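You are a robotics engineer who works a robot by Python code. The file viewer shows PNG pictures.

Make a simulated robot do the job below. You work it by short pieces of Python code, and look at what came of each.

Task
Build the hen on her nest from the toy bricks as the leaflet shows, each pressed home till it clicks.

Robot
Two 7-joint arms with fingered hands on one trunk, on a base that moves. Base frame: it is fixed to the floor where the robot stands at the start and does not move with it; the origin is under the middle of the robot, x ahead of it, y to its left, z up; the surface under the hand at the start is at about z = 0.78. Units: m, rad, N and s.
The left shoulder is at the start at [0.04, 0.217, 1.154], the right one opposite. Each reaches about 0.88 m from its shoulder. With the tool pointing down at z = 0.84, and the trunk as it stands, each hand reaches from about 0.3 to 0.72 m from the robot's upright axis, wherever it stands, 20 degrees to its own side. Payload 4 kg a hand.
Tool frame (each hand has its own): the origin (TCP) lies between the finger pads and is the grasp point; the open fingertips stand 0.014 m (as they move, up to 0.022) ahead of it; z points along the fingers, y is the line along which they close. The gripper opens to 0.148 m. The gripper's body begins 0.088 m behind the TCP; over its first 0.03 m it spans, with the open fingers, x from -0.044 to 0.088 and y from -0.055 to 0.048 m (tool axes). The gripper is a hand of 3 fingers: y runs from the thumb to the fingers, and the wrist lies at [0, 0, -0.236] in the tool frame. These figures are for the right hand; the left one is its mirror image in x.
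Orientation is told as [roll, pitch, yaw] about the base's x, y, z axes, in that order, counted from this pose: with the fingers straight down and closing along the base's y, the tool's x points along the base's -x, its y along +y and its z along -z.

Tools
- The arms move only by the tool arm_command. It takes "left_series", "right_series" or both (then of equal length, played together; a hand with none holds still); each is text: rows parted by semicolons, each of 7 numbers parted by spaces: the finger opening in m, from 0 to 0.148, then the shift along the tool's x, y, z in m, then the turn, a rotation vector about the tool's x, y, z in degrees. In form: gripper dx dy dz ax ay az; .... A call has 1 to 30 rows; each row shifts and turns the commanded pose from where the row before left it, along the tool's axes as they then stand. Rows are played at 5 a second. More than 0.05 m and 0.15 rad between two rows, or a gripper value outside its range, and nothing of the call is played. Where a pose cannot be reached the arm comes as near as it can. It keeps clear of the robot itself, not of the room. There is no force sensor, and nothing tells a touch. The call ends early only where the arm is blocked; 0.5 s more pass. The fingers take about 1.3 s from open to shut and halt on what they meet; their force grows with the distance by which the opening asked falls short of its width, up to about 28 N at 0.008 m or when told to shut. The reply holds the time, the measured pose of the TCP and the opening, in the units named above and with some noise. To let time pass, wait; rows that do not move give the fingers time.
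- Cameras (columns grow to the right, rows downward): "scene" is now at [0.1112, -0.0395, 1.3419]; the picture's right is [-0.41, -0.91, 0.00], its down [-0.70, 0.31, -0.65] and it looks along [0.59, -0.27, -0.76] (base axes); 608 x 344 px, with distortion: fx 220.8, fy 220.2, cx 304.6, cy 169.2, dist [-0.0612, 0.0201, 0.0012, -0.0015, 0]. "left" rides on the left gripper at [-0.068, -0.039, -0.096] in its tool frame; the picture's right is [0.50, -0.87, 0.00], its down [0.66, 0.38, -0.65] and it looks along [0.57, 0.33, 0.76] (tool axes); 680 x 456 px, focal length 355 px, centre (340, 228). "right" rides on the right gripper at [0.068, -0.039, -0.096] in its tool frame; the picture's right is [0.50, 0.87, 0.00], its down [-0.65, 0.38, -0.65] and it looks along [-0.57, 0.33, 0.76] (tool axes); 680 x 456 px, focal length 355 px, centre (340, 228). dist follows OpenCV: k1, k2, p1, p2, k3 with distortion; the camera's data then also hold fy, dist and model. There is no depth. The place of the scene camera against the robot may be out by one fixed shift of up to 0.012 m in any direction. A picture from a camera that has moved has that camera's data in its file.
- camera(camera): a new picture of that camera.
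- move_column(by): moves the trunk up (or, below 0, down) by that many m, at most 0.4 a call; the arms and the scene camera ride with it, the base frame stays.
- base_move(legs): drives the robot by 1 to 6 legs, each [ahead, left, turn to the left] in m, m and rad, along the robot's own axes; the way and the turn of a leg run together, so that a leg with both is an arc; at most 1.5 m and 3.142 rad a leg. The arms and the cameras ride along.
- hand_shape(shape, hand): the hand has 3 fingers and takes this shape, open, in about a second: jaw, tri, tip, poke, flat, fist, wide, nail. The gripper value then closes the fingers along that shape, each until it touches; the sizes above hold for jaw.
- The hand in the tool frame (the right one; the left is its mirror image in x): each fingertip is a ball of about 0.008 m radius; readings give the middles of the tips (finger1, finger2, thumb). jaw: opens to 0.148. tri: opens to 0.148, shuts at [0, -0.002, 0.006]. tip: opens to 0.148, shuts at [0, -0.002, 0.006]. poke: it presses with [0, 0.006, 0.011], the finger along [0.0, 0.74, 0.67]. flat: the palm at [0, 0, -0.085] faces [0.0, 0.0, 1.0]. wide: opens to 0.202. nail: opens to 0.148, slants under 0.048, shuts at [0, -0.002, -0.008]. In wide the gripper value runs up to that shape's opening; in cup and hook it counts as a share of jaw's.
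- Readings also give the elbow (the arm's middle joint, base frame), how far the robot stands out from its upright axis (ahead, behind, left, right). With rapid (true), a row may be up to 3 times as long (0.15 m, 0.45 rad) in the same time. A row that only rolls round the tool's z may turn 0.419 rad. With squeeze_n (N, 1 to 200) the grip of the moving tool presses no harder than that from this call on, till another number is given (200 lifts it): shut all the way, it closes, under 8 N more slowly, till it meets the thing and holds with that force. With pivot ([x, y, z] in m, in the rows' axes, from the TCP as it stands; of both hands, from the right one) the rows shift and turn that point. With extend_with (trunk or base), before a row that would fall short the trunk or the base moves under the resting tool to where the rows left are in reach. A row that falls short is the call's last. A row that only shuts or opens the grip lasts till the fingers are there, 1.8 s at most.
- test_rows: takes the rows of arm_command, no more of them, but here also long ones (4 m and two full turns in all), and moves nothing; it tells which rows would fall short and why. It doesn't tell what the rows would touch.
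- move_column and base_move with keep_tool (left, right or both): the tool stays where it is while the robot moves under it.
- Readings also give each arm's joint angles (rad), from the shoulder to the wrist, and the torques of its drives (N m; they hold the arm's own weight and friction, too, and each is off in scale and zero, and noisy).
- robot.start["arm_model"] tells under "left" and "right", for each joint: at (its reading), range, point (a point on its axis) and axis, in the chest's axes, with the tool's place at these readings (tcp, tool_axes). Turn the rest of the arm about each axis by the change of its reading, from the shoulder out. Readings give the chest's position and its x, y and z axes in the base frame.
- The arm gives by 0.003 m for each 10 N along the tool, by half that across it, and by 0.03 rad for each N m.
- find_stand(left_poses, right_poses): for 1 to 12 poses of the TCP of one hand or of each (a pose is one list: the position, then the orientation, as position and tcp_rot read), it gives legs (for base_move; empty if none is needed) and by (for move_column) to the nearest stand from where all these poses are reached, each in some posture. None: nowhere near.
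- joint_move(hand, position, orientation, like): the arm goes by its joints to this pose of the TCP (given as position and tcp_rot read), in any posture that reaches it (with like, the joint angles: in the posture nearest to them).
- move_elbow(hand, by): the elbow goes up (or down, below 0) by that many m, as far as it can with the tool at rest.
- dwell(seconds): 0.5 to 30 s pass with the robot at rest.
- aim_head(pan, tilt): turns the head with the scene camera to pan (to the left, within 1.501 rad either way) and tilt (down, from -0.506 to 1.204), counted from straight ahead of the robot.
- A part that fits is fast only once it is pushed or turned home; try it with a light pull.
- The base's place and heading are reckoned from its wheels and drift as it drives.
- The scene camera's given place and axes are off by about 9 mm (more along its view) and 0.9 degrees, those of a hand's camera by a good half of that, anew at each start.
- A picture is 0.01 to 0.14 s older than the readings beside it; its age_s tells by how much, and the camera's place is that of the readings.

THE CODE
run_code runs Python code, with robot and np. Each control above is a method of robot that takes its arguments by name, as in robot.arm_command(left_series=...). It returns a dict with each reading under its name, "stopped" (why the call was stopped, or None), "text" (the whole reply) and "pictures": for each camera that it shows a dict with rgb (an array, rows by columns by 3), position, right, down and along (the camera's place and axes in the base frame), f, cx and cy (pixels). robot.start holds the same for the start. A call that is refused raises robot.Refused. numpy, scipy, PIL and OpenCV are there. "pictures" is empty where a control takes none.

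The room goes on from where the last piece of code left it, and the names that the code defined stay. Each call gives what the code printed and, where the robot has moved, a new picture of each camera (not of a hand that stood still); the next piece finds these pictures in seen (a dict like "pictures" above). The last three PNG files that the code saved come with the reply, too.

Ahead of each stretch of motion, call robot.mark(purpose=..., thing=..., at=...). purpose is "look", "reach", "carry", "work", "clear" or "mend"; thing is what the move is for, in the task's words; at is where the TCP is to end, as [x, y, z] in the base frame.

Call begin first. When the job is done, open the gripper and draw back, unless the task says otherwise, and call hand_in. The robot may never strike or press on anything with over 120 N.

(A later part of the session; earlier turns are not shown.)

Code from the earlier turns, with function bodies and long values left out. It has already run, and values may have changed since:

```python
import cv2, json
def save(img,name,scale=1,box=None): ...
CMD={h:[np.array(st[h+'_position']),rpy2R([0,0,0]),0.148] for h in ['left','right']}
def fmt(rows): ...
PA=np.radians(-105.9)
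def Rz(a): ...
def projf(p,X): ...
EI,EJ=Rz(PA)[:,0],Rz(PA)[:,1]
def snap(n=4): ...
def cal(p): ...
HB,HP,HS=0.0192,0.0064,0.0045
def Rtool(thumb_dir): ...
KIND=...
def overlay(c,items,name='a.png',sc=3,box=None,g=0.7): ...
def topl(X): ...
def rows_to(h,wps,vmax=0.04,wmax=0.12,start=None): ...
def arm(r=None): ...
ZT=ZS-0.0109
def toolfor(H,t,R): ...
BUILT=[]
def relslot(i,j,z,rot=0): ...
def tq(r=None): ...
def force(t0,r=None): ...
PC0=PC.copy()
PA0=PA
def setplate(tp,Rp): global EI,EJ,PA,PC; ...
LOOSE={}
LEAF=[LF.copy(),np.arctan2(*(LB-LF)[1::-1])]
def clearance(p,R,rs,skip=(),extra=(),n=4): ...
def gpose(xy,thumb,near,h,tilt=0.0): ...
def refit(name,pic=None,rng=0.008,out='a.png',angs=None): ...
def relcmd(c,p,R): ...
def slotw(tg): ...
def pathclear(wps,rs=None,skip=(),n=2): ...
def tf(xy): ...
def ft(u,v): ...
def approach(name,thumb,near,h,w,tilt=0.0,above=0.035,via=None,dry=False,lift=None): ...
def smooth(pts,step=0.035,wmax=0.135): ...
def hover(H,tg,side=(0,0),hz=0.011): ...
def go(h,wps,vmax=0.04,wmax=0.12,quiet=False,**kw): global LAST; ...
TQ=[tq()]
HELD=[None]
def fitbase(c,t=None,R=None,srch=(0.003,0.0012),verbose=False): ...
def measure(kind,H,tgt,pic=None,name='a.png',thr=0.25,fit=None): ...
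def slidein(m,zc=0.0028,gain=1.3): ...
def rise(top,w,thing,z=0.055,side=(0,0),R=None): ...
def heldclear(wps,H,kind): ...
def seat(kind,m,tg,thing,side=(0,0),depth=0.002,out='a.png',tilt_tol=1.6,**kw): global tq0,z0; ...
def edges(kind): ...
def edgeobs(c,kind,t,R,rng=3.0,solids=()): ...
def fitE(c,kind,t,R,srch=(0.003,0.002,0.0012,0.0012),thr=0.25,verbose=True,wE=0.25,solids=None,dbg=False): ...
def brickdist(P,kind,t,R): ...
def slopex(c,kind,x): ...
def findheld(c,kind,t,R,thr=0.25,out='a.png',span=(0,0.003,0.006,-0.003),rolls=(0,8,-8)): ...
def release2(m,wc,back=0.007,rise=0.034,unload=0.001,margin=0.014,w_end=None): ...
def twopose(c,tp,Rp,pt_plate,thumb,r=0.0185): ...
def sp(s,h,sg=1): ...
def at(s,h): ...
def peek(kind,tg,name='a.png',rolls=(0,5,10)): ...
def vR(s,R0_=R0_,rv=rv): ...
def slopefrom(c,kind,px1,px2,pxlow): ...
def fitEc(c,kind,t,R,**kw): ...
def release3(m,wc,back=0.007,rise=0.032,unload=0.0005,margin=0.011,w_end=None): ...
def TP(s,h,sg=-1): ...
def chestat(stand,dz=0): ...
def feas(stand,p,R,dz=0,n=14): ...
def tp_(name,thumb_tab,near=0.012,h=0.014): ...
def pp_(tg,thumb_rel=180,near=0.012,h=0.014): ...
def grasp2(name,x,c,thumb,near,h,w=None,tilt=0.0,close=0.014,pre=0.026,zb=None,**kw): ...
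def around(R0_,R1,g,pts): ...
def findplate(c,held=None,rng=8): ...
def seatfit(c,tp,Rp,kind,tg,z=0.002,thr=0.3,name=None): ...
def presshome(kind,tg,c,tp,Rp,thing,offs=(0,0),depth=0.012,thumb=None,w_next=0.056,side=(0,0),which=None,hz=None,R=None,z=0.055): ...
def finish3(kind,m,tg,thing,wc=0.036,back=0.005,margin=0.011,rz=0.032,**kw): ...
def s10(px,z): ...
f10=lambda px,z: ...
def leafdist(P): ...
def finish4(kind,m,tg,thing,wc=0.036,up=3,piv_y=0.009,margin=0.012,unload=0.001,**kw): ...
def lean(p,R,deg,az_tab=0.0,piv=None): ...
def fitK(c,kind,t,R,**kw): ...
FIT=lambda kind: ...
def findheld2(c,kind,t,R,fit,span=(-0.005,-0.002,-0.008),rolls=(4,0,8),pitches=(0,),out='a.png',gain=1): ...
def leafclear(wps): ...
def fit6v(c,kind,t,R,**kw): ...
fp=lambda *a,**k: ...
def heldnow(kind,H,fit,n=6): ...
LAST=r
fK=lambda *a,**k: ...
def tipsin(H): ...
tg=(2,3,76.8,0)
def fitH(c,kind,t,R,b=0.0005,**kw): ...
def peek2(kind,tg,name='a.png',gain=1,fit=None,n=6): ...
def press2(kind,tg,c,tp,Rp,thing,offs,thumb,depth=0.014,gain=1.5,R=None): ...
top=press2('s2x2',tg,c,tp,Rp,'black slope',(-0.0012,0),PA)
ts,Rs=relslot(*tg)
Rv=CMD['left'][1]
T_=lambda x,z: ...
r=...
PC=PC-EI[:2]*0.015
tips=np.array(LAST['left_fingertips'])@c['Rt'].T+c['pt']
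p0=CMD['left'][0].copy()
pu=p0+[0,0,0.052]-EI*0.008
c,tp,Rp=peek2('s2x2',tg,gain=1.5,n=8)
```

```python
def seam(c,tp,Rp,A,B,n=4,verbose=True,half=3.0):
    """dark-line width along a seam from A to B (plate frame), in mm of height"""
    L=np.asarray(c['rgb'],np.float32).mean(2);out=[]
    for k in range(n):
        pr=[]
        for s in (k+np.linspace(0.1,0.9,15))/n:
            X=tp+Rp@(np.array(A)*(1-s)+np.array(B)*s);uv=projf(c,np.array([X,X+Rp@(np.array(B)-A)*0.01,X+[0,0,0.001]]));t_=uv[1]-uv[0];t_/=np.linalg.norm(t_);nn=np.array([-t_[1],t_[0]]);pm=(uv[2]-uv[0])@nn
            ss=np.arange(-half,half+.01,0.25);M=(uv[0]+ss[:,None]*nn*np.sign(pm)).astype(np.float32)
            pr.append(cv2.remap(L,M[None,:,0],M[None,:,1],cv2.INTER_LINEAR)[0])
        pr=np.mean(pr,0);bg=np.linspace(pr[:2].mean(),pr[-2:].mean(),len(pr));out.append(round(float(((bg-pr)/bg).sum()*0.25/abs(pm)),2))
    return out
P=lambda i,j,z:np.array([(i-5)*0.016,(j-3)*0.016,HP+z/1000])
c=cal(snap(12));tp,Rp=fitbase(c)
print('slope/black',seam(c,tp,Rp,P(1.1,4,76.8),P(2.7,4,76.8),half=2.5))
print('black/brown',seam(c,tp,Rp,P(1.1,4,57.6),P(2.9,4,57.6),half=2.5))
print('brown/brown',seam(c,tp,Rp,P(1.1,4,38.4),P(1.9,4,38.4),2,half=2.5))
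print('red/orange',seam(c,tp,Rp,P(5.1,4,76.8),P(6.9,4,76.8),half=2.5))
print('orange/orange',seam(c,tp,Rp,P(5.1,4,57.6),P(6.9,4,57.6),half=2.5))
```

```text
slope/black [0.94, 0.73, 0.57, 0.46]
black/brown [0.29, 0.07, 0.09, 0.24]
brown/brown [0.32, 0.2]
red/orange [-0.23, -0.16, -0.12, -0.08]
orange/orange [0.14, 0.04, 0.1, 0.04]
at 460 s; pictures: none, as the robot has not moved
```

```python
def press2(kind,tg,c,tp,Rp,thing,offs,thumb,depth=0.014,R=None,n=2):
    ts,Rs=relslot(*tg);loc=ts+np.r_[offs,KIND[kind][2]+HS];Rv=Rtool(thumb) if R is None else R
    top=tp+Rp@loc+(CMD['left'][0]-c['pt'])*0.7
    robot.mark(purpose='work',thing=thing,at=(top+[0,0,0.014]).tolist())
    go('left',[(top+[0,0,0.027],Rv,0.004,n),(top+[0,0,0.025],Rv,0.0,1),(top+[0,0,0.021],Rv,0.0,1)],squeeze_n=200,quiet=True)
    c=cal(snap());last=BUILT.pop();HELD[0]=(last[0],*slotw(last[1]));tp,Rp=fitbase(c);HELD[0]=None;BUILT.append(last)
    e=c['pt']-(tp+Rp@loc);print('tcp from aim',(Rp.T@e*1000).round(1));top=CMD['left'][0]-e
    TQ[0]=tq()
    r=go('left',[(top+[0,0,0.018],Rv,0.0,1),(top+[0,0,0.014-depth],Rv,0.0,4)]);print('  F',force(TQ[0]),r['left_fingertips'])
    return top
top=press2('s2x2',tg,c,tp,Rp,'black slope',(-0.0022,0.0005),PA,depth=0.016,n=3)
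c=cal(snap(8));tp,Rp=fitbase(c);print(topl(tp))
print('under load',seam(c,tp,Rp,P(1.1,4,76.8),P(2.7,4,76.8),half=2.5),seam(c,tp,Rp,P(1.1,4,57.6),P(2.9,4,57.6),half=2.5))
save(np.clip(np.asarray(c['rgb'],float)*2.5,0,255).astype(np.uint8),'a.png',7,box=(240,60,420,220))
rise(top,0.056,'black slope',z=0.048)
c=cal(snap(12));tp,Rp=fitbase(c);setplate(tp,Rp);seatfit(c,tp,Rp,'s2x2',tg,z=0.0003)
print('free',seam(c,tp,Rp,P(1.1,4,76.8),P(2.7,4,76.8),half=2.5),seam(c,tp,Rp,P(1.1,4,57.6),P(2.9,4,57.6),half=2.5))
save(np.clip(np.asarray(c['rgb'],float)*2.5,0,255).astype(np.uint8),'b.png',7,box=(240,50,420,210))
```

```text
tcp from aim [-1.3 -0.5 21.5]
t 463.7 stop None pos [ 0.523  -0.0058  0.8984] err mm [-0.2  4.3 12.8] rot err deg [0.4  0.36 0.31] w 0.0
  F [  6.1  -2.4 -20.2] [[-0.0037, 0.003, 0.0046], [0.0061, 0.0018, 0.0053], [-0.0001, -0.0049, 0.0062]]
[-0.779   0.2892  0.    ]
under load [0.36, 0.45, 0.46, 0.38] [0.07, 0.09, 0.18, 0.3]
  q [1.541, 0.979, -1.897, 0.977, -1.829, 1.513, 1.902] elbow [0.6861, -0.226, 1.2492] tips [[-0.0314, 0.0176, 0.0065], [0.0313, 0.018, 0.0065], [-0.0001, -0.0358, 0.006]]
  seatfit s2x2 (2, 3, 76.8, 0) n 2 z -0.44 tilt [ 0.6 -0.5] px [0.02 0.02]
free [0.16, 0.35, 0.26, 0.43] [0.05, 0.19, -0.01, 0.16]
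at 465 s; pictures: scene, left, a.png, b.png
```

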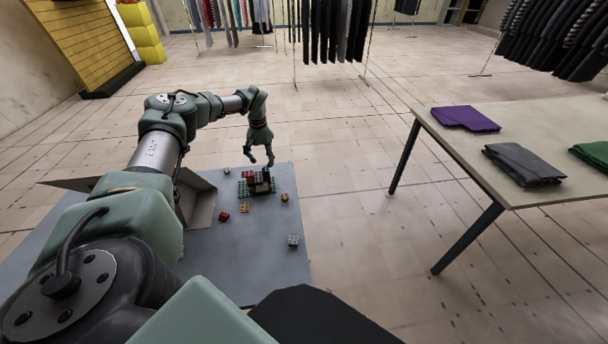

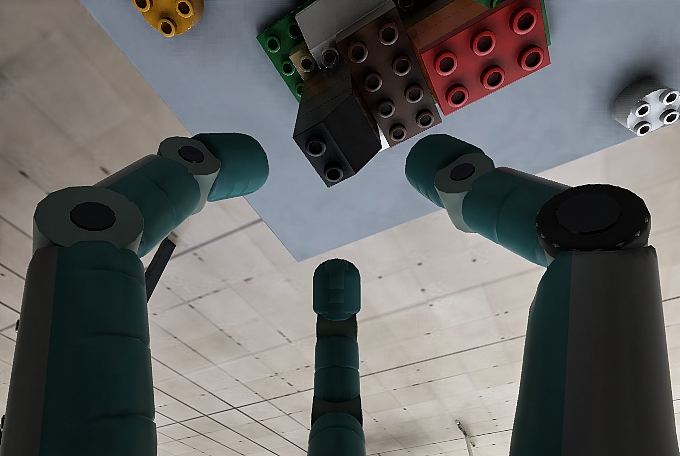

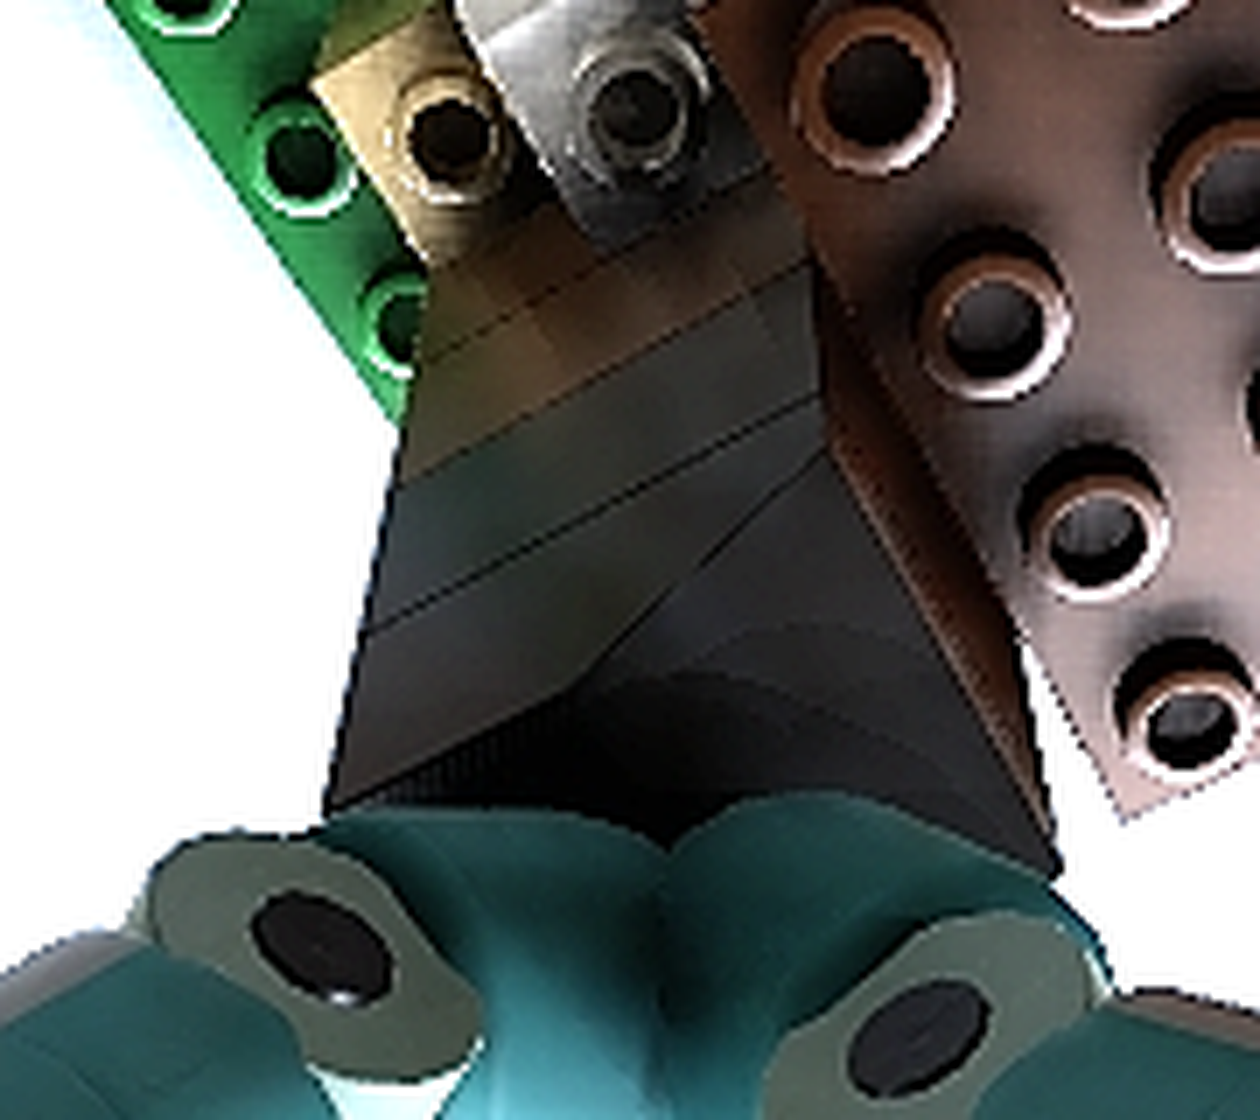

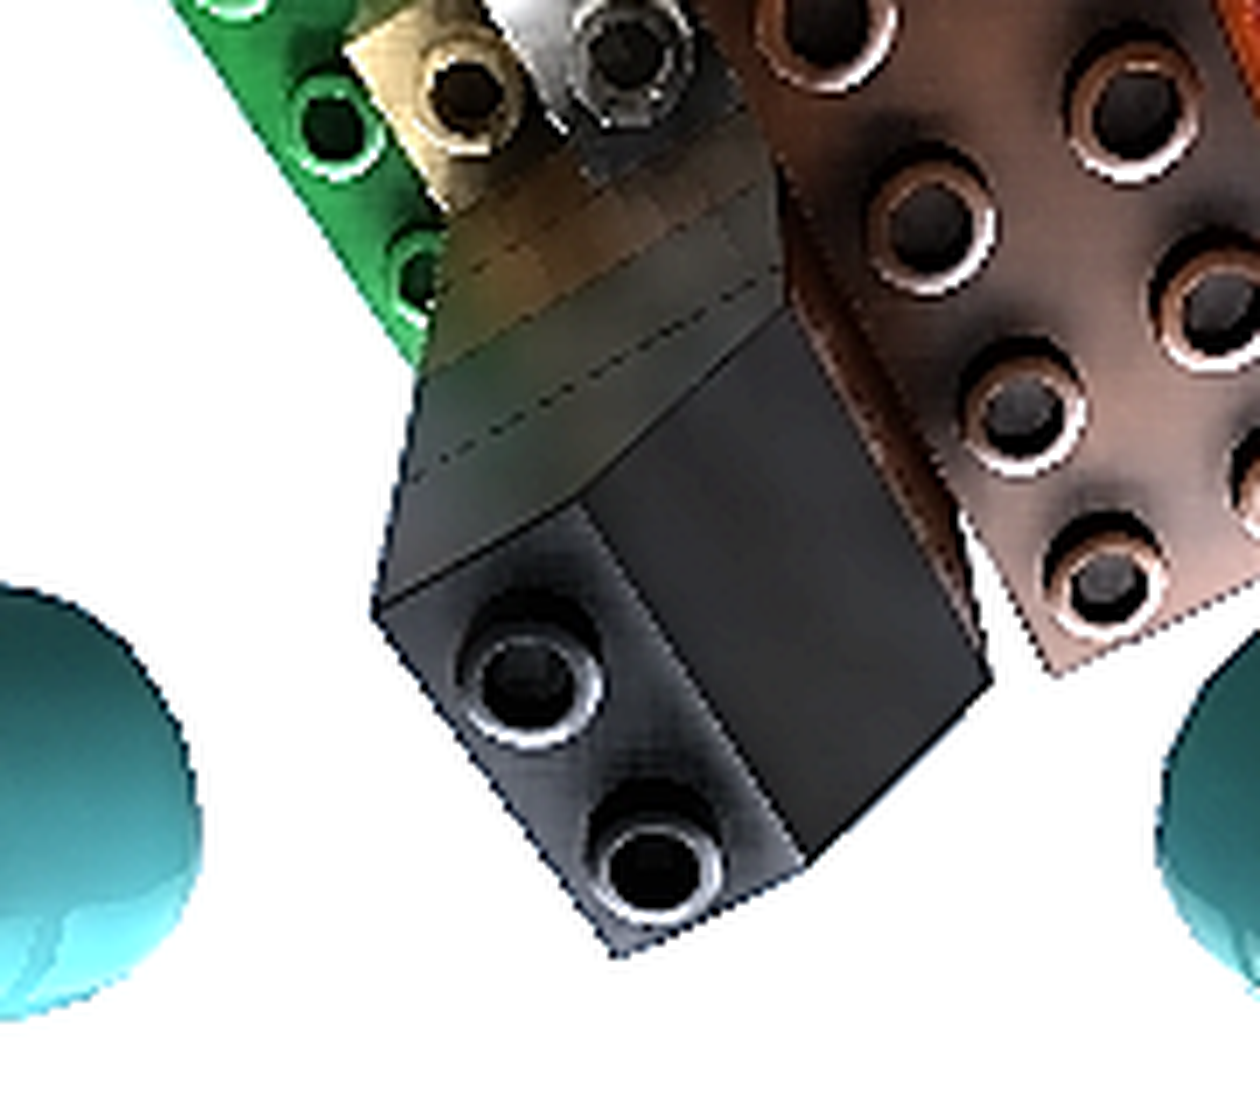

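```python
th=LOOSE['white1'][2]+np.pi/2;print(np.degrees(th-LEAF[1]))
tg=(6,3,83.2,-90);t,R=slotw(tg);gp=gpose(t[:2],PA-np.pi/2,0.008,0.0145+t[2]-ZT,-4.5)
st=(*tf(LAST['robot x, y, heading']),np.degrees(LAST['robot x, y, heading'][2]-LEAF[1]));b=feas(st,*gp);print(b,clearance(*gp,[0.023,0.023,0.013]),clearance(gp[0]+[0,0,0.003],gp[1],[0.031]*3))
g=gpose(LOOSE['white1'][1],th,0.013,0.0145)
if b is not None and b[1][3]>0.5:
    robot.mark(purpose='reach',thing='white 2x2 brick',at=g[0].tolist())
    r=approach('white1',th,0.013,0.0145,0.056,lift=0.90,above=0.033)
    if r:
        pic=snap();x,c,scv=refit('white1',pic,0.012,out=None)
        overlay(c,[('2x2',np.r_[x[:2],x[2]-0.0237],Rz(x[3]),(0,255,0))],'a.png',sc=2,box=(0,0,680,456))
```

```text
165.6076724374202
(np.float64(0.019388442463453393), array([ 1.4648,  0.9332, -2.1296,  0.6574, -1.4522,  1.4413,  0.0053]), array([ 0.6922, -0.2118,  1.2249])) [(1.0, "('p2x3', (6.5, 3, 76.8, 90))", 'f1'), (8.9, "('2x2', (6, 3, 57.6, 180))", 'th'), (19.3, "('s2x2', (2, 3, 76.8, 0))", 'f2'), (25.9, "('2x2', (2, 3, 57.6, 180))", 'f2')] [(4.2, "('p2x3', (6.5, 3, 76.8, 90))", 'f1'), (15.2, "('2x2', (6, 3, 57.6, 180))", 'f2'), (17.6, "('s2x2', (2, 3, 76.8, 0))", 'f2'), (22.5, "('2x2', (2, 3, 57.6, 180))", 'f2')]
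14 rows [(21.5, 'white1', 'f1', 13), (31.8, 'white1', 'f2', 12)] at grip [(106.6, 'yelr', 'th'), (151.0, 'yel', 'cam'), (157.7, "('s2x3', (3.5, 5, 19.2, 90))", 'cam')]
every row is in reach
t 469.4 stop None pos [ 0.7995 -0.0163  0.8313] err mm [-0.1  2.5 -1.8] rot err deg [-0.1   0.27  0.47] w 0.0565
  q [1.473, 0.949, -2.136, 1.969, -2.246, 1.192, 1.314] elbow [0.6889, -0.2174, 1.2242] tips [[-0.031, 0.0183, 0.0059], [0.0313, 0.018, 0.0065], [-0.0001, -0.0358, 0.006]]
fit [ 0.8117 -0.0243  0.8035] 57.46 n [4] rms px 0.04
white1 score 0.45 moved mm [1.2 1.6] deg 0.5 dz 0.2
at 469 s; pictures: scene, left, a.png
```

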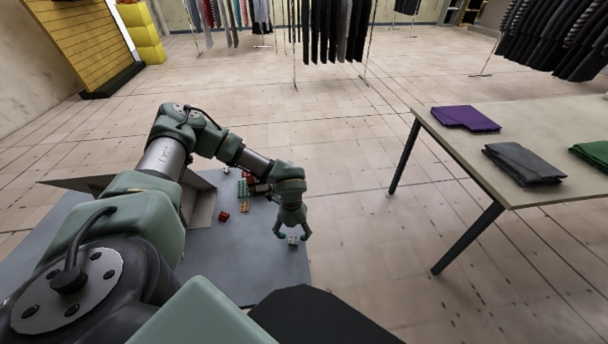

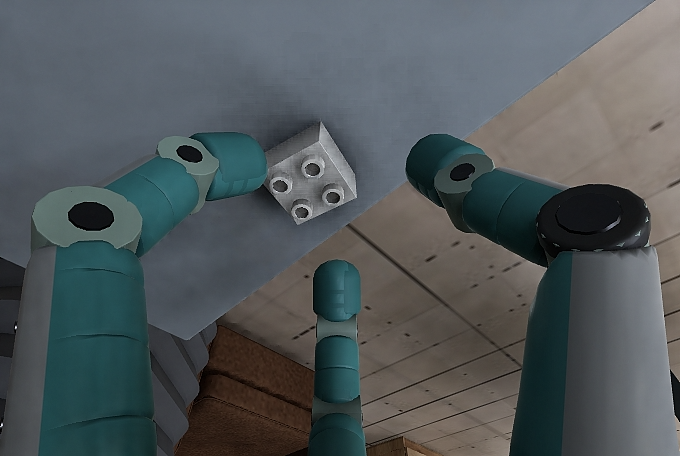

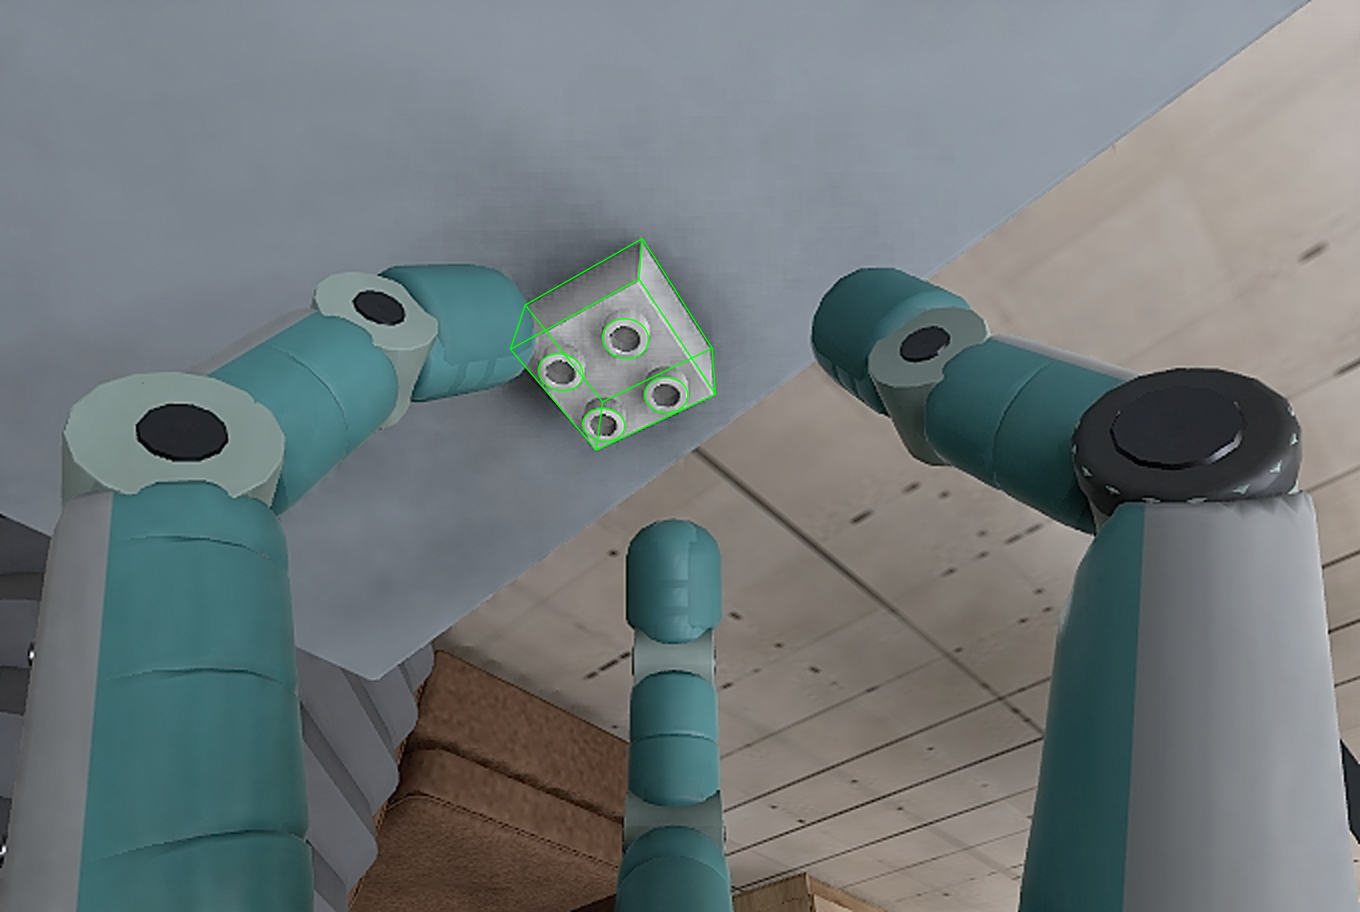

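```python
pic,c,t,R=grasp2('white1',x,c,x[3]+np.pi/2,0.013,0.015,close=0.014,pre=0.03,squeeze_n=12)
H=findheld(c,'2x2',t,R,span=(-0.003,0,-0.006,0.003),out='b.png');tipsin(H)
tilt=np.degrees(np.arcsin(H[1][:2,2]))
def carry2(kind,H,tg,pts,rs,hz=0.009,lift=0.028,lead=None,over=0.018,step=0.036,dry=False,minclear=6):
    p0,R0_,g_=CMD['left'];pt,Rt=hover(H,tg,(0,0),hz);pS,RS=toolfor(H,*slotw(tg))
    via=[(p0+[0,0,lift],R0_,g_)]+around(R0_,RS,g_,pts)
    dv=(via[-1][0]-pt)*[1,1,0];dv/=np.linalg.norm(dv)
    wps=smooth(via+[(pt+dv*(0.018 if lead is None else lead)+[0,0,over],Rt,g_),(pt+[0,0,0.008],Rt,g_),(pt,Rt,g_)],step=step)
    pc_,hc,lc=pathclear(wps[:-1],rs),heldclear(wps[1:-2],H,kind),leafclear(wps)
    print(len(wps),pc_,hc,'leaflet',lc,'end',clearance(pS,RS,rs,n=3))
    tx=robot.test_rows(left_series=fmt(rows_to('left',wps+[(pS,RS,g_,1)])[0]))['text'].split('\n')[0];print(tx)
    if dry or not tx.startswith('every') or lc<15 or hc[0]<minclear or pc_[0][0]<minclear: return None
    r=go('left',wps);arm();return r
if abs(tilt[0])<2 and abs(tilt[1])<8 and 0.004<H[0][1]<0.013:
    LOOSE.pop('white1');pS,RS=toolfor(H,*slotw(tg));robot.mark(purpose='carry',thing='white 2x2 brick',at=pS.tolist())
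    r=carry2('2x2',H,tg,[(0.17,0.19,0.905,0.55)],[0.023,0.023,0.013])
    if r: m=measure('2x2',H,tg)
```

```text
t 471.9 stop None pos [ 0.7999 -0.0188  0.8018] err mm [ 0.2  1.2 -1.9] rot err deg [-0.41  0.32  0.06] w 0.0318
  q [1.396, 0.929, -2.126, 1.909, -2.264, 1.136, 1.326] elbow [0.6928, -0.2175, 1.2053] tips [[-0.0195, 0.007, 0.0042], [0.0218, 0.0075, 0.0046], [0.0003, -0.0151, 0.0014]]
held: n 4 max px 0.01 edges (0, 1) in hand [ 0.9  5.7 19.8] tilt [1.3 5.3]
tips in brick frame [[-0.2, 20.7, 15.1], [0.1, -20.6, 15.8], [22.4, 1.4, 16.3]]
12 [(17.1, "('p2x3', (6.5, 3, 76.8, 90))", 'th', 10), (23.1, "('2x2', (6, 3, 57.6, 180))", 'th', 10)] (np.float64(22.2), '(6.5, 3, 76.8, 90)', 8) leaflet 96.9 end [(0.5, "('p2x3', (6.5, 3, 76.8, 90))", 'f1'), (7.7, "('2x2', (6, 3, 57.6, 180))", 'th'), (20.5, "('s2x2', (2, 3, 76.8, 0))", 'f2')]
every row is in reach
t 475.6 stop None pos [ 0.4956 -0.0659  0.8982] err mm [-1.4  3.1  0.9] rot err deg [ 0.01 -0.05  0.11] w 0.0309
  q [1.471, 0.969, -2.044, 0.712, -1.527, 1.475, 0.035] elbow [0.6887, -0.2275, 1.2295] tips [[-0.0205, 0.0068, 0.0042], [0.0204, 0.0095, 0.0048], [-0.0005, -0.0135, 0.0025]]
OFF mm [-2.56 -0.91  9.01] deg [-0.09  0.5  -1.25] | n (4, 0.05) in hand [ 0.6  6.1 20. ] | base [ 1.8 -0.8] 2.0 [ 0.11 -0.16  0.11]
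at 476 s; pictures: scene, left, b.png, a.png
```

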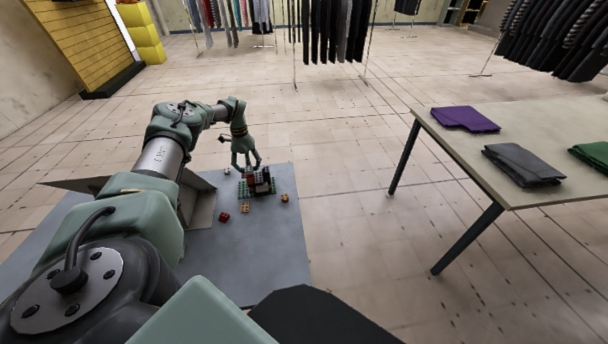

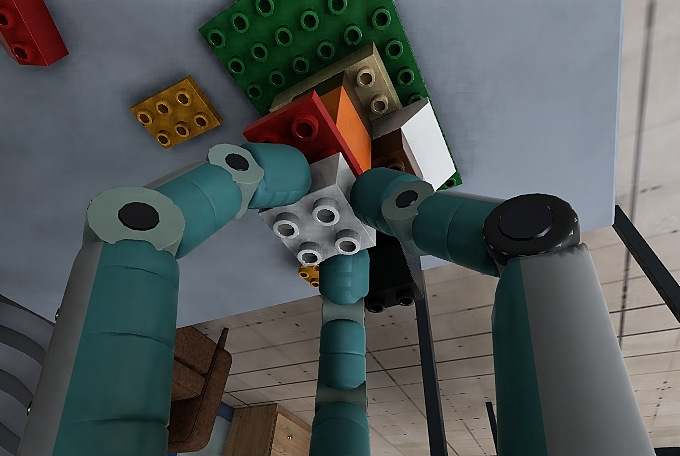

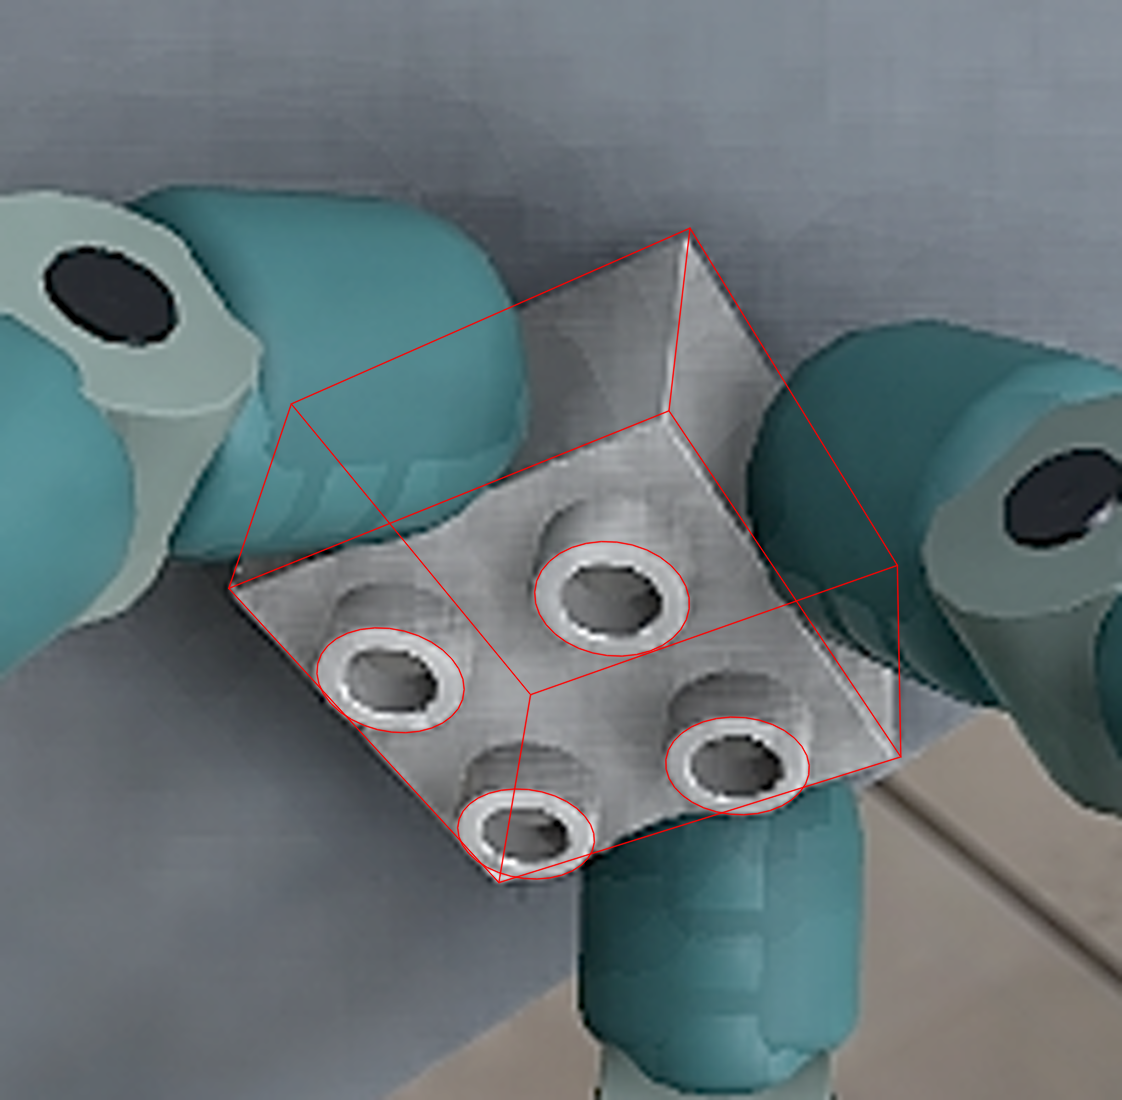

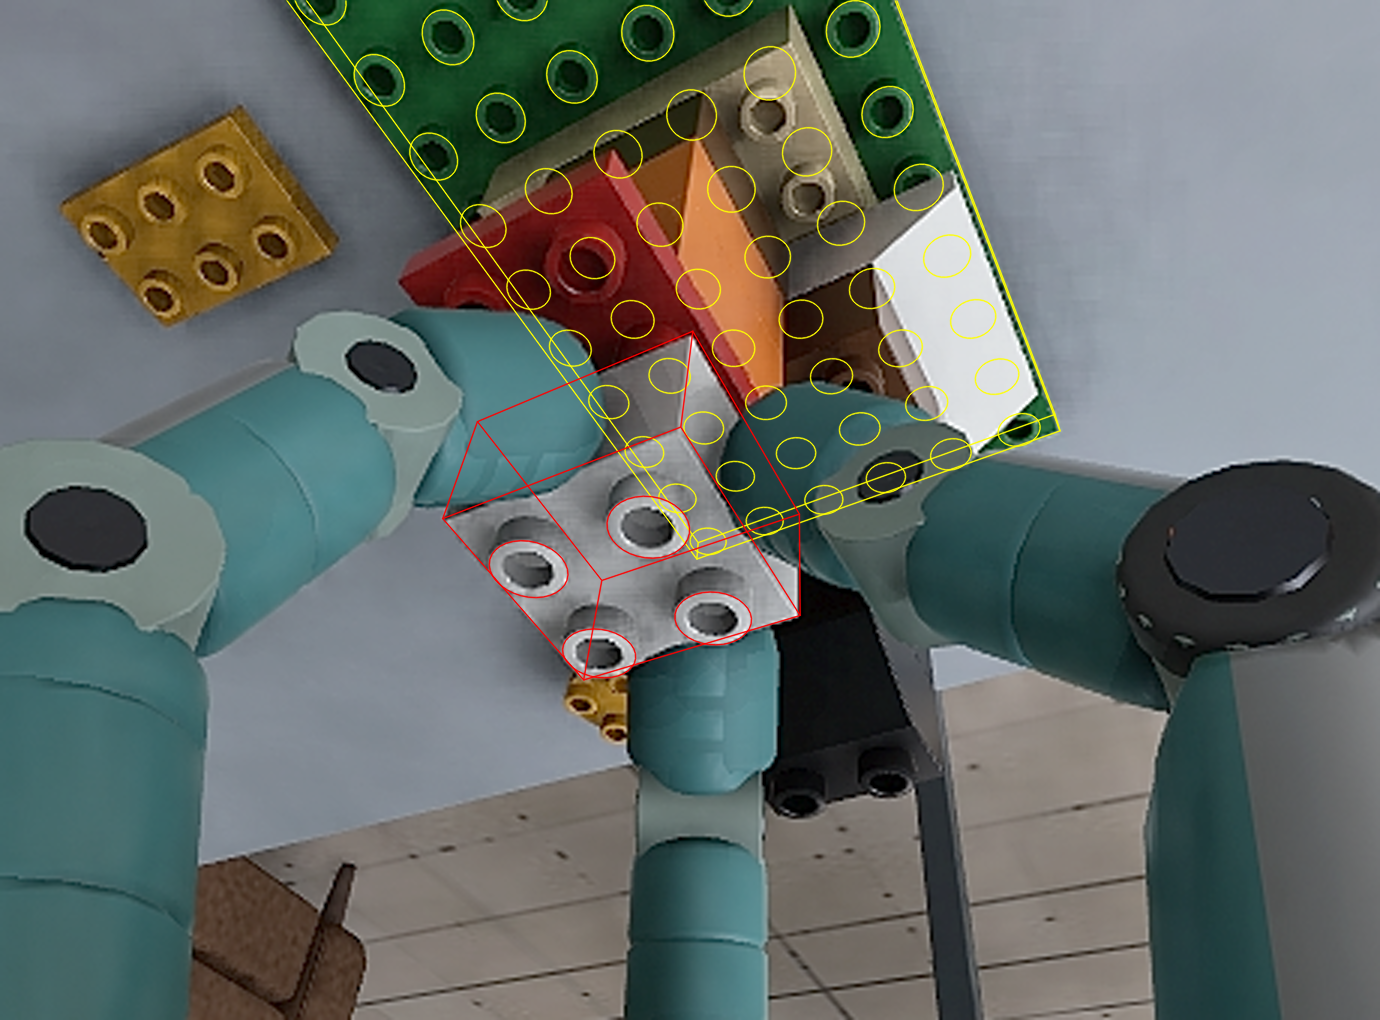

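```python
seatfit.__defaults__=(0.002,0.2,None)
m,ok=seat('2x2',m,tg,'white 2x2 brick',depth=0.001,out='b.png');print(ok)
if ok and m['e'][2]<3.4 and np.hypot(*m['e'][:2])<0.55:
    c,tp,Rp,o=finish3('2x2',m,tg,'white 2x2 brick',back=0.004,thumb=PA-np.pi/2,which=[14,12],z=0.05,depth=0.014,w_next=0.052,offs=(0,-0.001))
```

```text
OFF mm [0.54 0.38 6.  ] deg [-0.27 -0.52  0.55] | n (4, 0.03) in hand [ 0.6  6.1 19.9] | base [0.5 0.2] -1.2 [ 0.21 -0.1   0.07]
  F [-2.7  1.2 -3. ]
OFF mm [-0.08  0.32  3.32] deg [ 0.5  -0.68 -0.08] | n (4, 0.04) in hand [ 0.6  6.5 19.7] | base [0.5 1.1] 0.3 [ 0.06 -0.16  0.36]
t 478.0 stop None pos [ 0.4978 -0.0687  0.8903] err mm [0.8 2.3 3.4] rot err deg [-0.37  0.36  0.12] w 0.0316
  F [-3.5  2.  -8.2] [10.88 -0.15  2.49 -2.09 -0.06 -0.32 -0.17] [[-0.0205, 0.0068, 0.0042], [0.0214, 0.0091, 0.004], [-0.0005, -0.0135, 0.0025]]
OFF mm [-0.18  0.39  2.78] deg [ 1.24 -0.8  -0.12] | n (4, 0.05) in hand [ 0.4  6.8 19. ] | base [0.3 1.5] 0.0 [ 0.14 -0.19  0.36]
True
t 480.1 stop None pos [ 0.4933 -0.0686  0.9222] err mm [-1.   1.3 -0.6] rot err deg [-0.43  0.37  0.01] w 0.0417
  q [1.541, 0.986, -2.068, 0.745, -1.573, 1.527, 0.065] elbow [0.6843, -0.2298, 1.2469] tips [[-0.024, 0.0146, 0.0053], [0.0233, 0.0143, 0.0062], [-0.0004, -0.0276, 0.0047]]
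structure n 22 plate frame mm [-0.18 -0.35  0.37] rpy [0.03 0.21 0.12]
  2x2 (6, 3, 83.2, -90) n 4 px 0.13 off [-0.35  0.27  2.7 ] deg [ 1.45 -0.31 -0.11]
  seatfit 2x2 (6, 3, 83.2, -90) n 3 z 3.13 tilt [ 1.2 -0.5] px [0.09 0.12 0.04]
t 483.1 stop None pos [ 0.5039 -0.0688  0.9069] err mm [ 0.4  1.6 13.8] rot err deg [-0.13  0.81  0.47] w 0.0001
  F [  7.5   5.5 -23.5] [[-0.0039, 0.0045, 0.0054], [0.0042, 0.0042, 0.0052], [0.0002, -0.004, 0.0043]]
  q [1.662, 1.1, -2.087, 1.056, -1.73, 1.443, 0.279] elbow [0.6802, -0.271, 1.2695] tips [[-0.0288, 0.0172, 0.006], [0.0288, 0.0173, 0.0059], [0.0004, -0.034, 0.0061]]
structure n 26 plate frame mm [-0.17 -0.31  0.6 ] rpy [ 0.06  0.22 -0.09]
  2x2 (6, 3, 83.2, -90) n 4 px 0.01 off [-0.54  0.16 -0.5 ] deg [-0.16  0.68 -0.16]
  p2x3 (6.5, 3, 76.8, 90) n 2 px 0.0 off [ 0.1  -0.26  0.73] deg [-0.76  0.4  -0.05]
  seatfit 2x2 (6, 3, 83.2, -90) n 4 z 0.06 tilt [-0.2 -0. ] px [0.04 0.19 0.15 0.06]
at 485 s; pictures: scene, left, b.png, a.png
```

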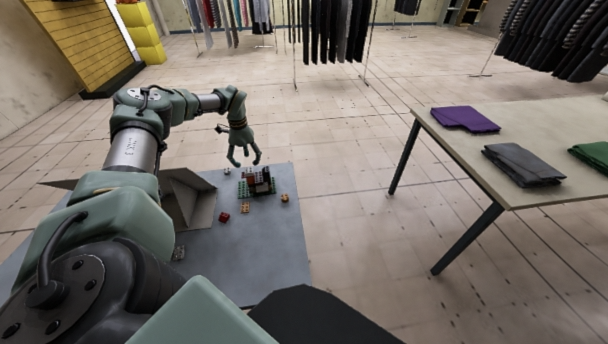

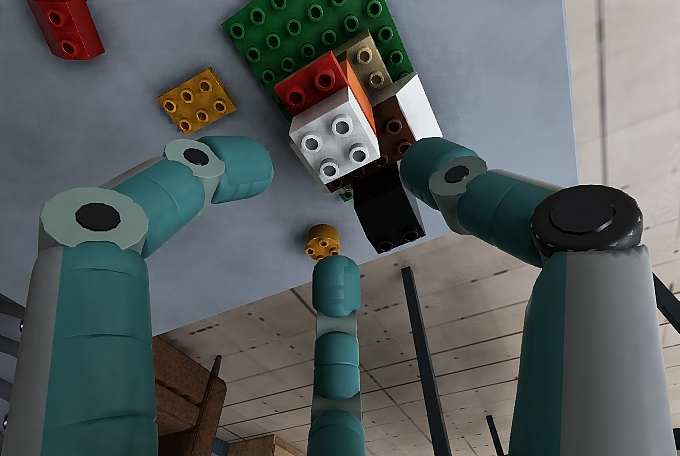

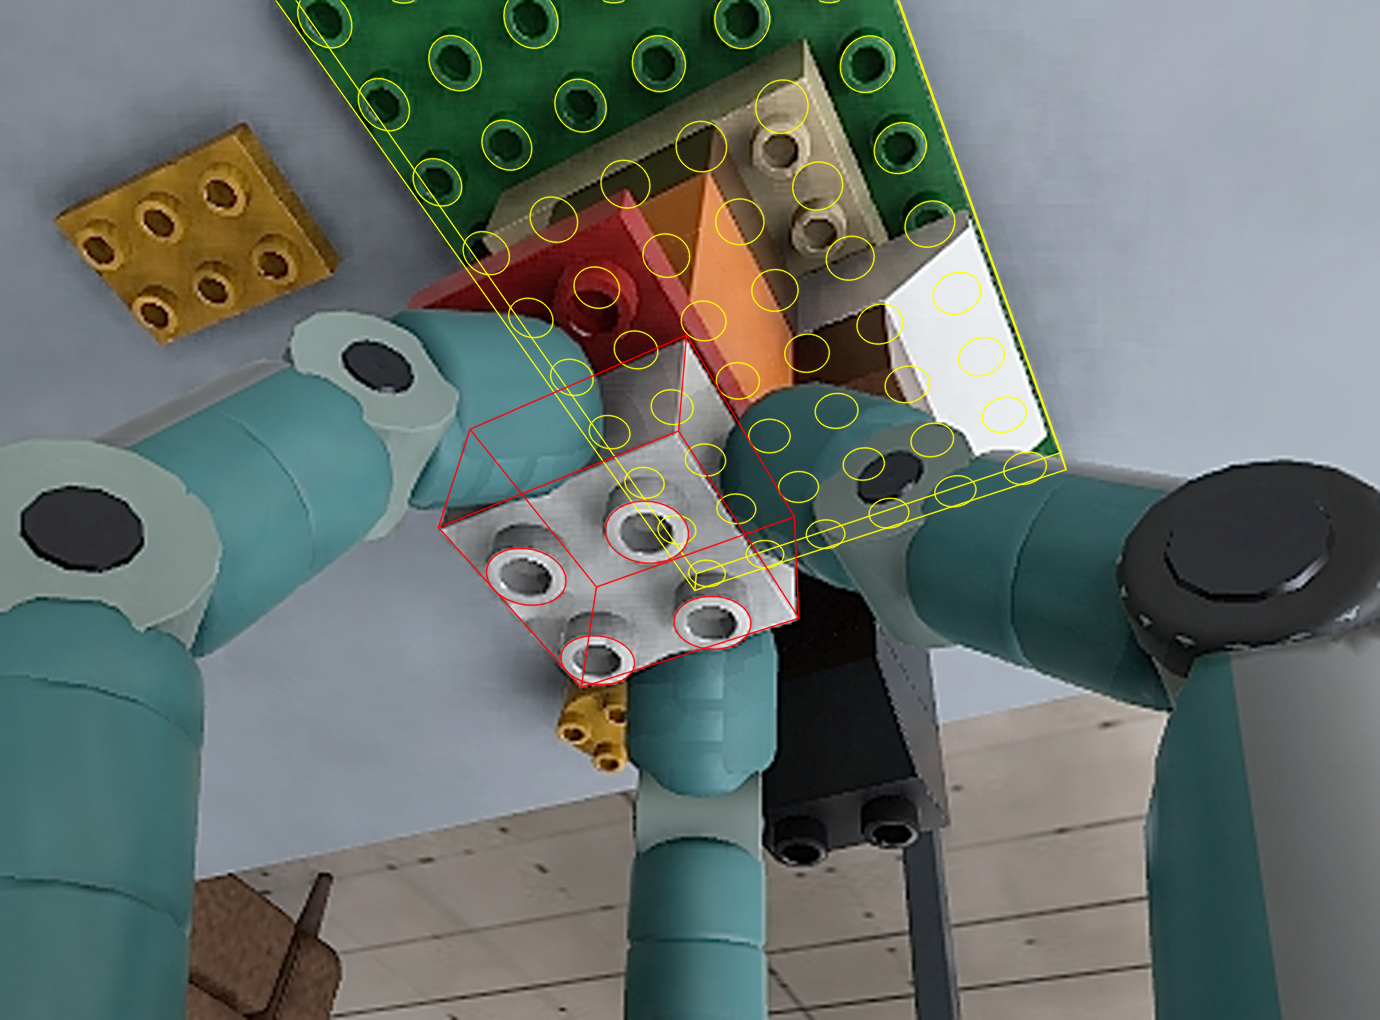

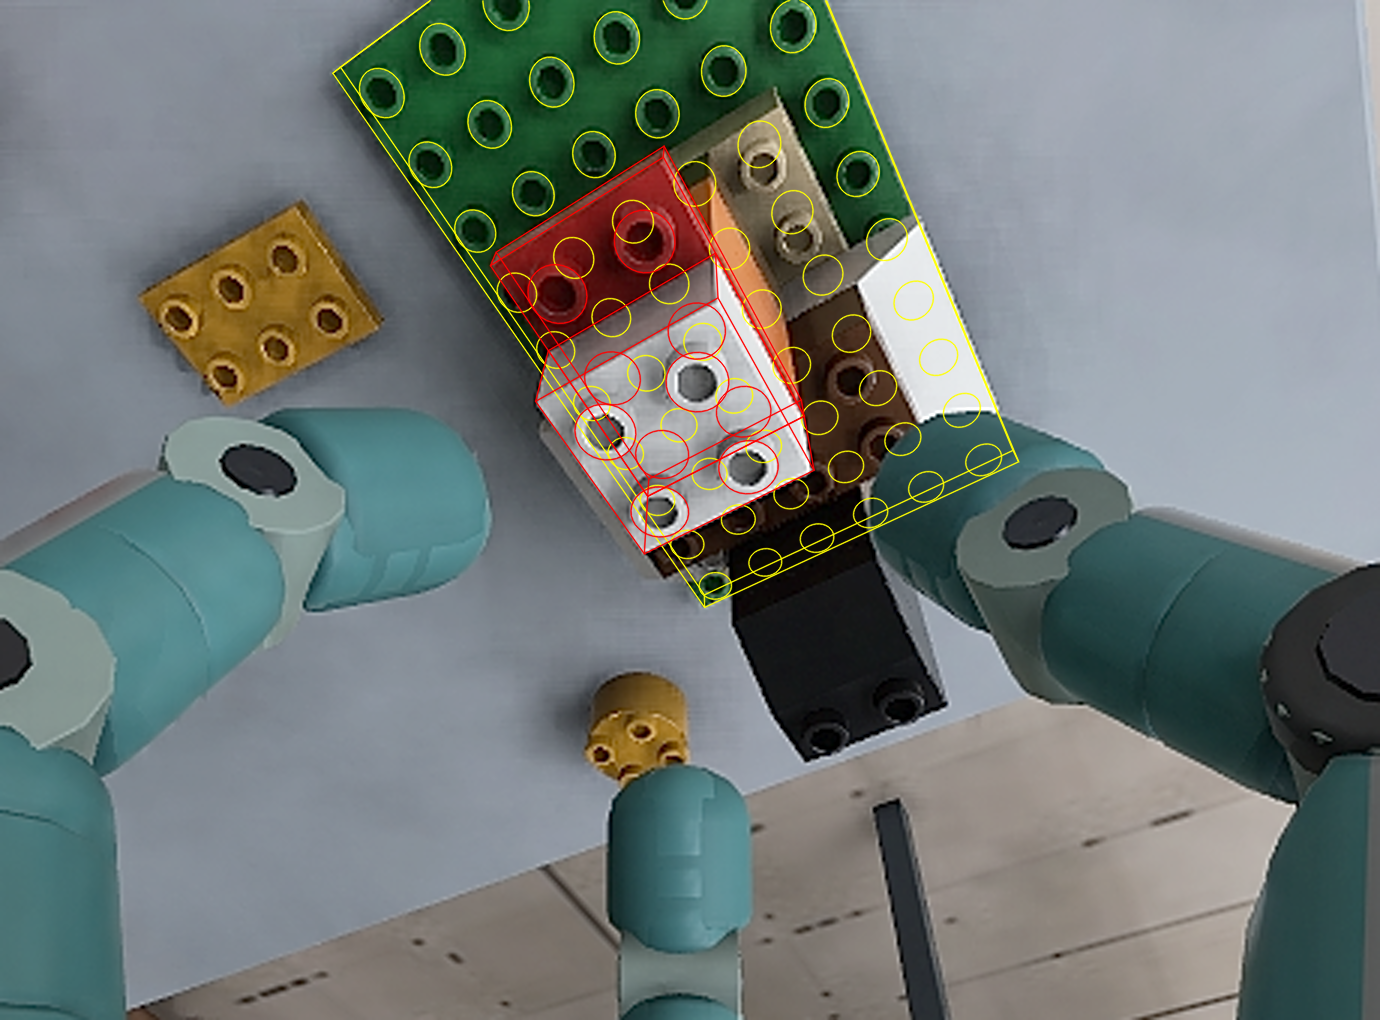

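```python
y,_,s_=refit('yel',c,0.012,out=None) if False else (None,None,None)
V=snap();y,_,s_=refit('yel',V,0.012,out=None);LOOSE['yel'][1]=y[:2].copy();LOOSE['yel'][2]=y[3]
th=LOOSE['yel'][2]-np.pi/2;print(np.degrees(th-LEAF[1]))
g=gpose(LOOSE['yel'][1],th,0.0215,0.0105,tilt=3)
p0,R0_,w0=CMD['left'];th0=PA-np.pi/2;dth=(th-th0)%(2*np.pi)-2*np.pi;print(np.degrees(dth))
pts=[(np.r_[ft(0.10,0.15),0.935],Rtool(th0+0.35*dth),0.052),(np.r_[ft(0.15,0.135),0.885],Rtool(th0+0.72*dth),0.052),(g[0]+[0,0,0.026],g[1],0.052)]
wps=smooth(pts,step=0.04,wmax=0.142);print(len(wps),pathclear(wps,n=3),leafclear(wps),clearance(*g,[0.034]*3))
tx=robot.test_rows(left_series=fmt(rows_to('left',wps+[(g[0],g[1],0.052,1)])[0]))['text'].split('\n')[0];print(tx)
```

```text
fit [ 0.5893 -0.1288  0.7906] 70.06 n [6] rms px 0.03
yel score 0.54 moved mm [-1.   0.1] deg 0.1 dz 0.1
-1.3072527109630234
-183.9070749875171
23 [(22.1, 'yel', 'f1', 22), (31.5, 'yel', 'f2', 21), (34.1, "('2x2', (6, 3, 83.2, -90))", 'th', 2)] 68.0 [(5.2, 'yel', 'f1'), (29.4, 'red', 'f2'), (33.1, "('s2x3', (3.5, 5, 19.2, 90))", 'f1'), (39.7, 'plate', 'f2')]
every row is in reach
at 485 s; pictures: scene
```

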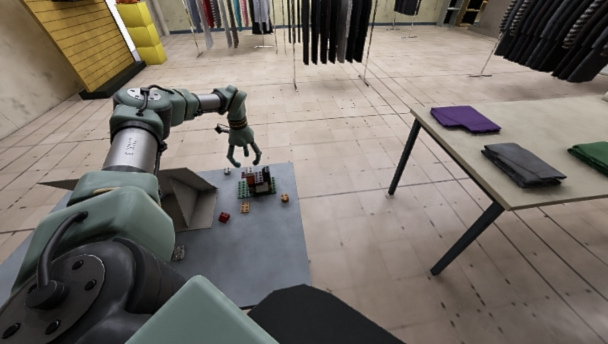

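```python
robot.mark(purpose='reach',thing='yellow plate',at=g[0].tolist())
go('left',wps);arm()
pic=snap(6);c=cal(pic);t,Rb,q=fit6v(c,'p2x3',np.r_[LOOSE['yel'][1],ZT],Rz(LOOSE['yel'][2]),thr=0.2);a_=np.arctan2(Rb[1,0],Rb[0,0]);print(t,np.degrees(a_),np.degrees(Rb[:2,2]))
if q is not None and q[0].sum()>=5 and q[1].max()<0.4 and np.linalg.norm(t[:2]-LOOSE['yel'][1])<0.005:
    p,R=gpose(t[:2],a_-np.pi/2,0.0215,0.0103,tilt=3);p[2]+=t[2]-ZT;p,R=relcmd(c,p,R);w=0.052;TQ[0]=tq()
    r=go('left',[(p+[0,0,0.012],R,w,1),(p+[0,0,0.004],R,w,1),(p,R,w,1)]);arm();print(force(TQ[0]))
    pic=snap(6);c=cal(pic);t,Rb,q=fit6v(c,'p2x3',t,Rz(a_),thr=0.2)
    tips=np.array(LAST['left_fingertips'])@c['Rt'].T+c['pt'];print('tips in plate frame',((tips-t)@Rb*1000).round(1).tolist(),t,np.degrees(Rb[:2,2]))
overlay(c,[('p2x3',t,Rb,(255,0,0))],'a.png',sc=4,box=(170,90,500,340))
```

```text
t 489.8 stop None pos [ 0.6105 -0.135   0.8227] err mm [ 1.3  1.1 -0.2] rot err deg [-0.3   0.01 -0.04] w 0.0521
  q [1.457, 1.258, -2.143, 1.494, -1.792, 1.08, -2.499] elbow [0.6818, -0.3335, 1.2352] tips [[-0.0288, 0.0172, 0.006], [0.0288, 0.0173, 0.0059], [0.0004, -0.034, 0.0061]]
p2x3 n 5 med px 0.05 max 0.06
[ 0.5897 -0.1308  0.7784] 70.01045028976321 [ 0.1223 -0.0603]
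t 491.0 stop None pos [ 0.6085 -0.1366  0.7966] err mm [ 0.5  2.4 -0.2] rot err deg [-0.33  0.35  0.1 ] w 0.0521
  q [1.377, 1.227, -2.133, 1.443, -1.761, 0.997, -2.487] elbow [0.684, -0.3252, 1.2213] tips [[-0.0288, 0.0172, 0.006], [0.0288, 0.0173, 0.0059], [0.0004, -0.034, 0.0061]]
[ 0.7 -2.8  4.2]
p2x3 n 6 med px 0.03 max 0.05
tips in plate frame [[29.0, -3.8, 10.2], [-28.6, -3.8, 10.7], [-0.1, -55.0, 12.7]] [ 0.5887 -0.1298  0.78  ] [ 0.0227 -0.0892]
at 491 s; pictures: scene, left, a.png
```

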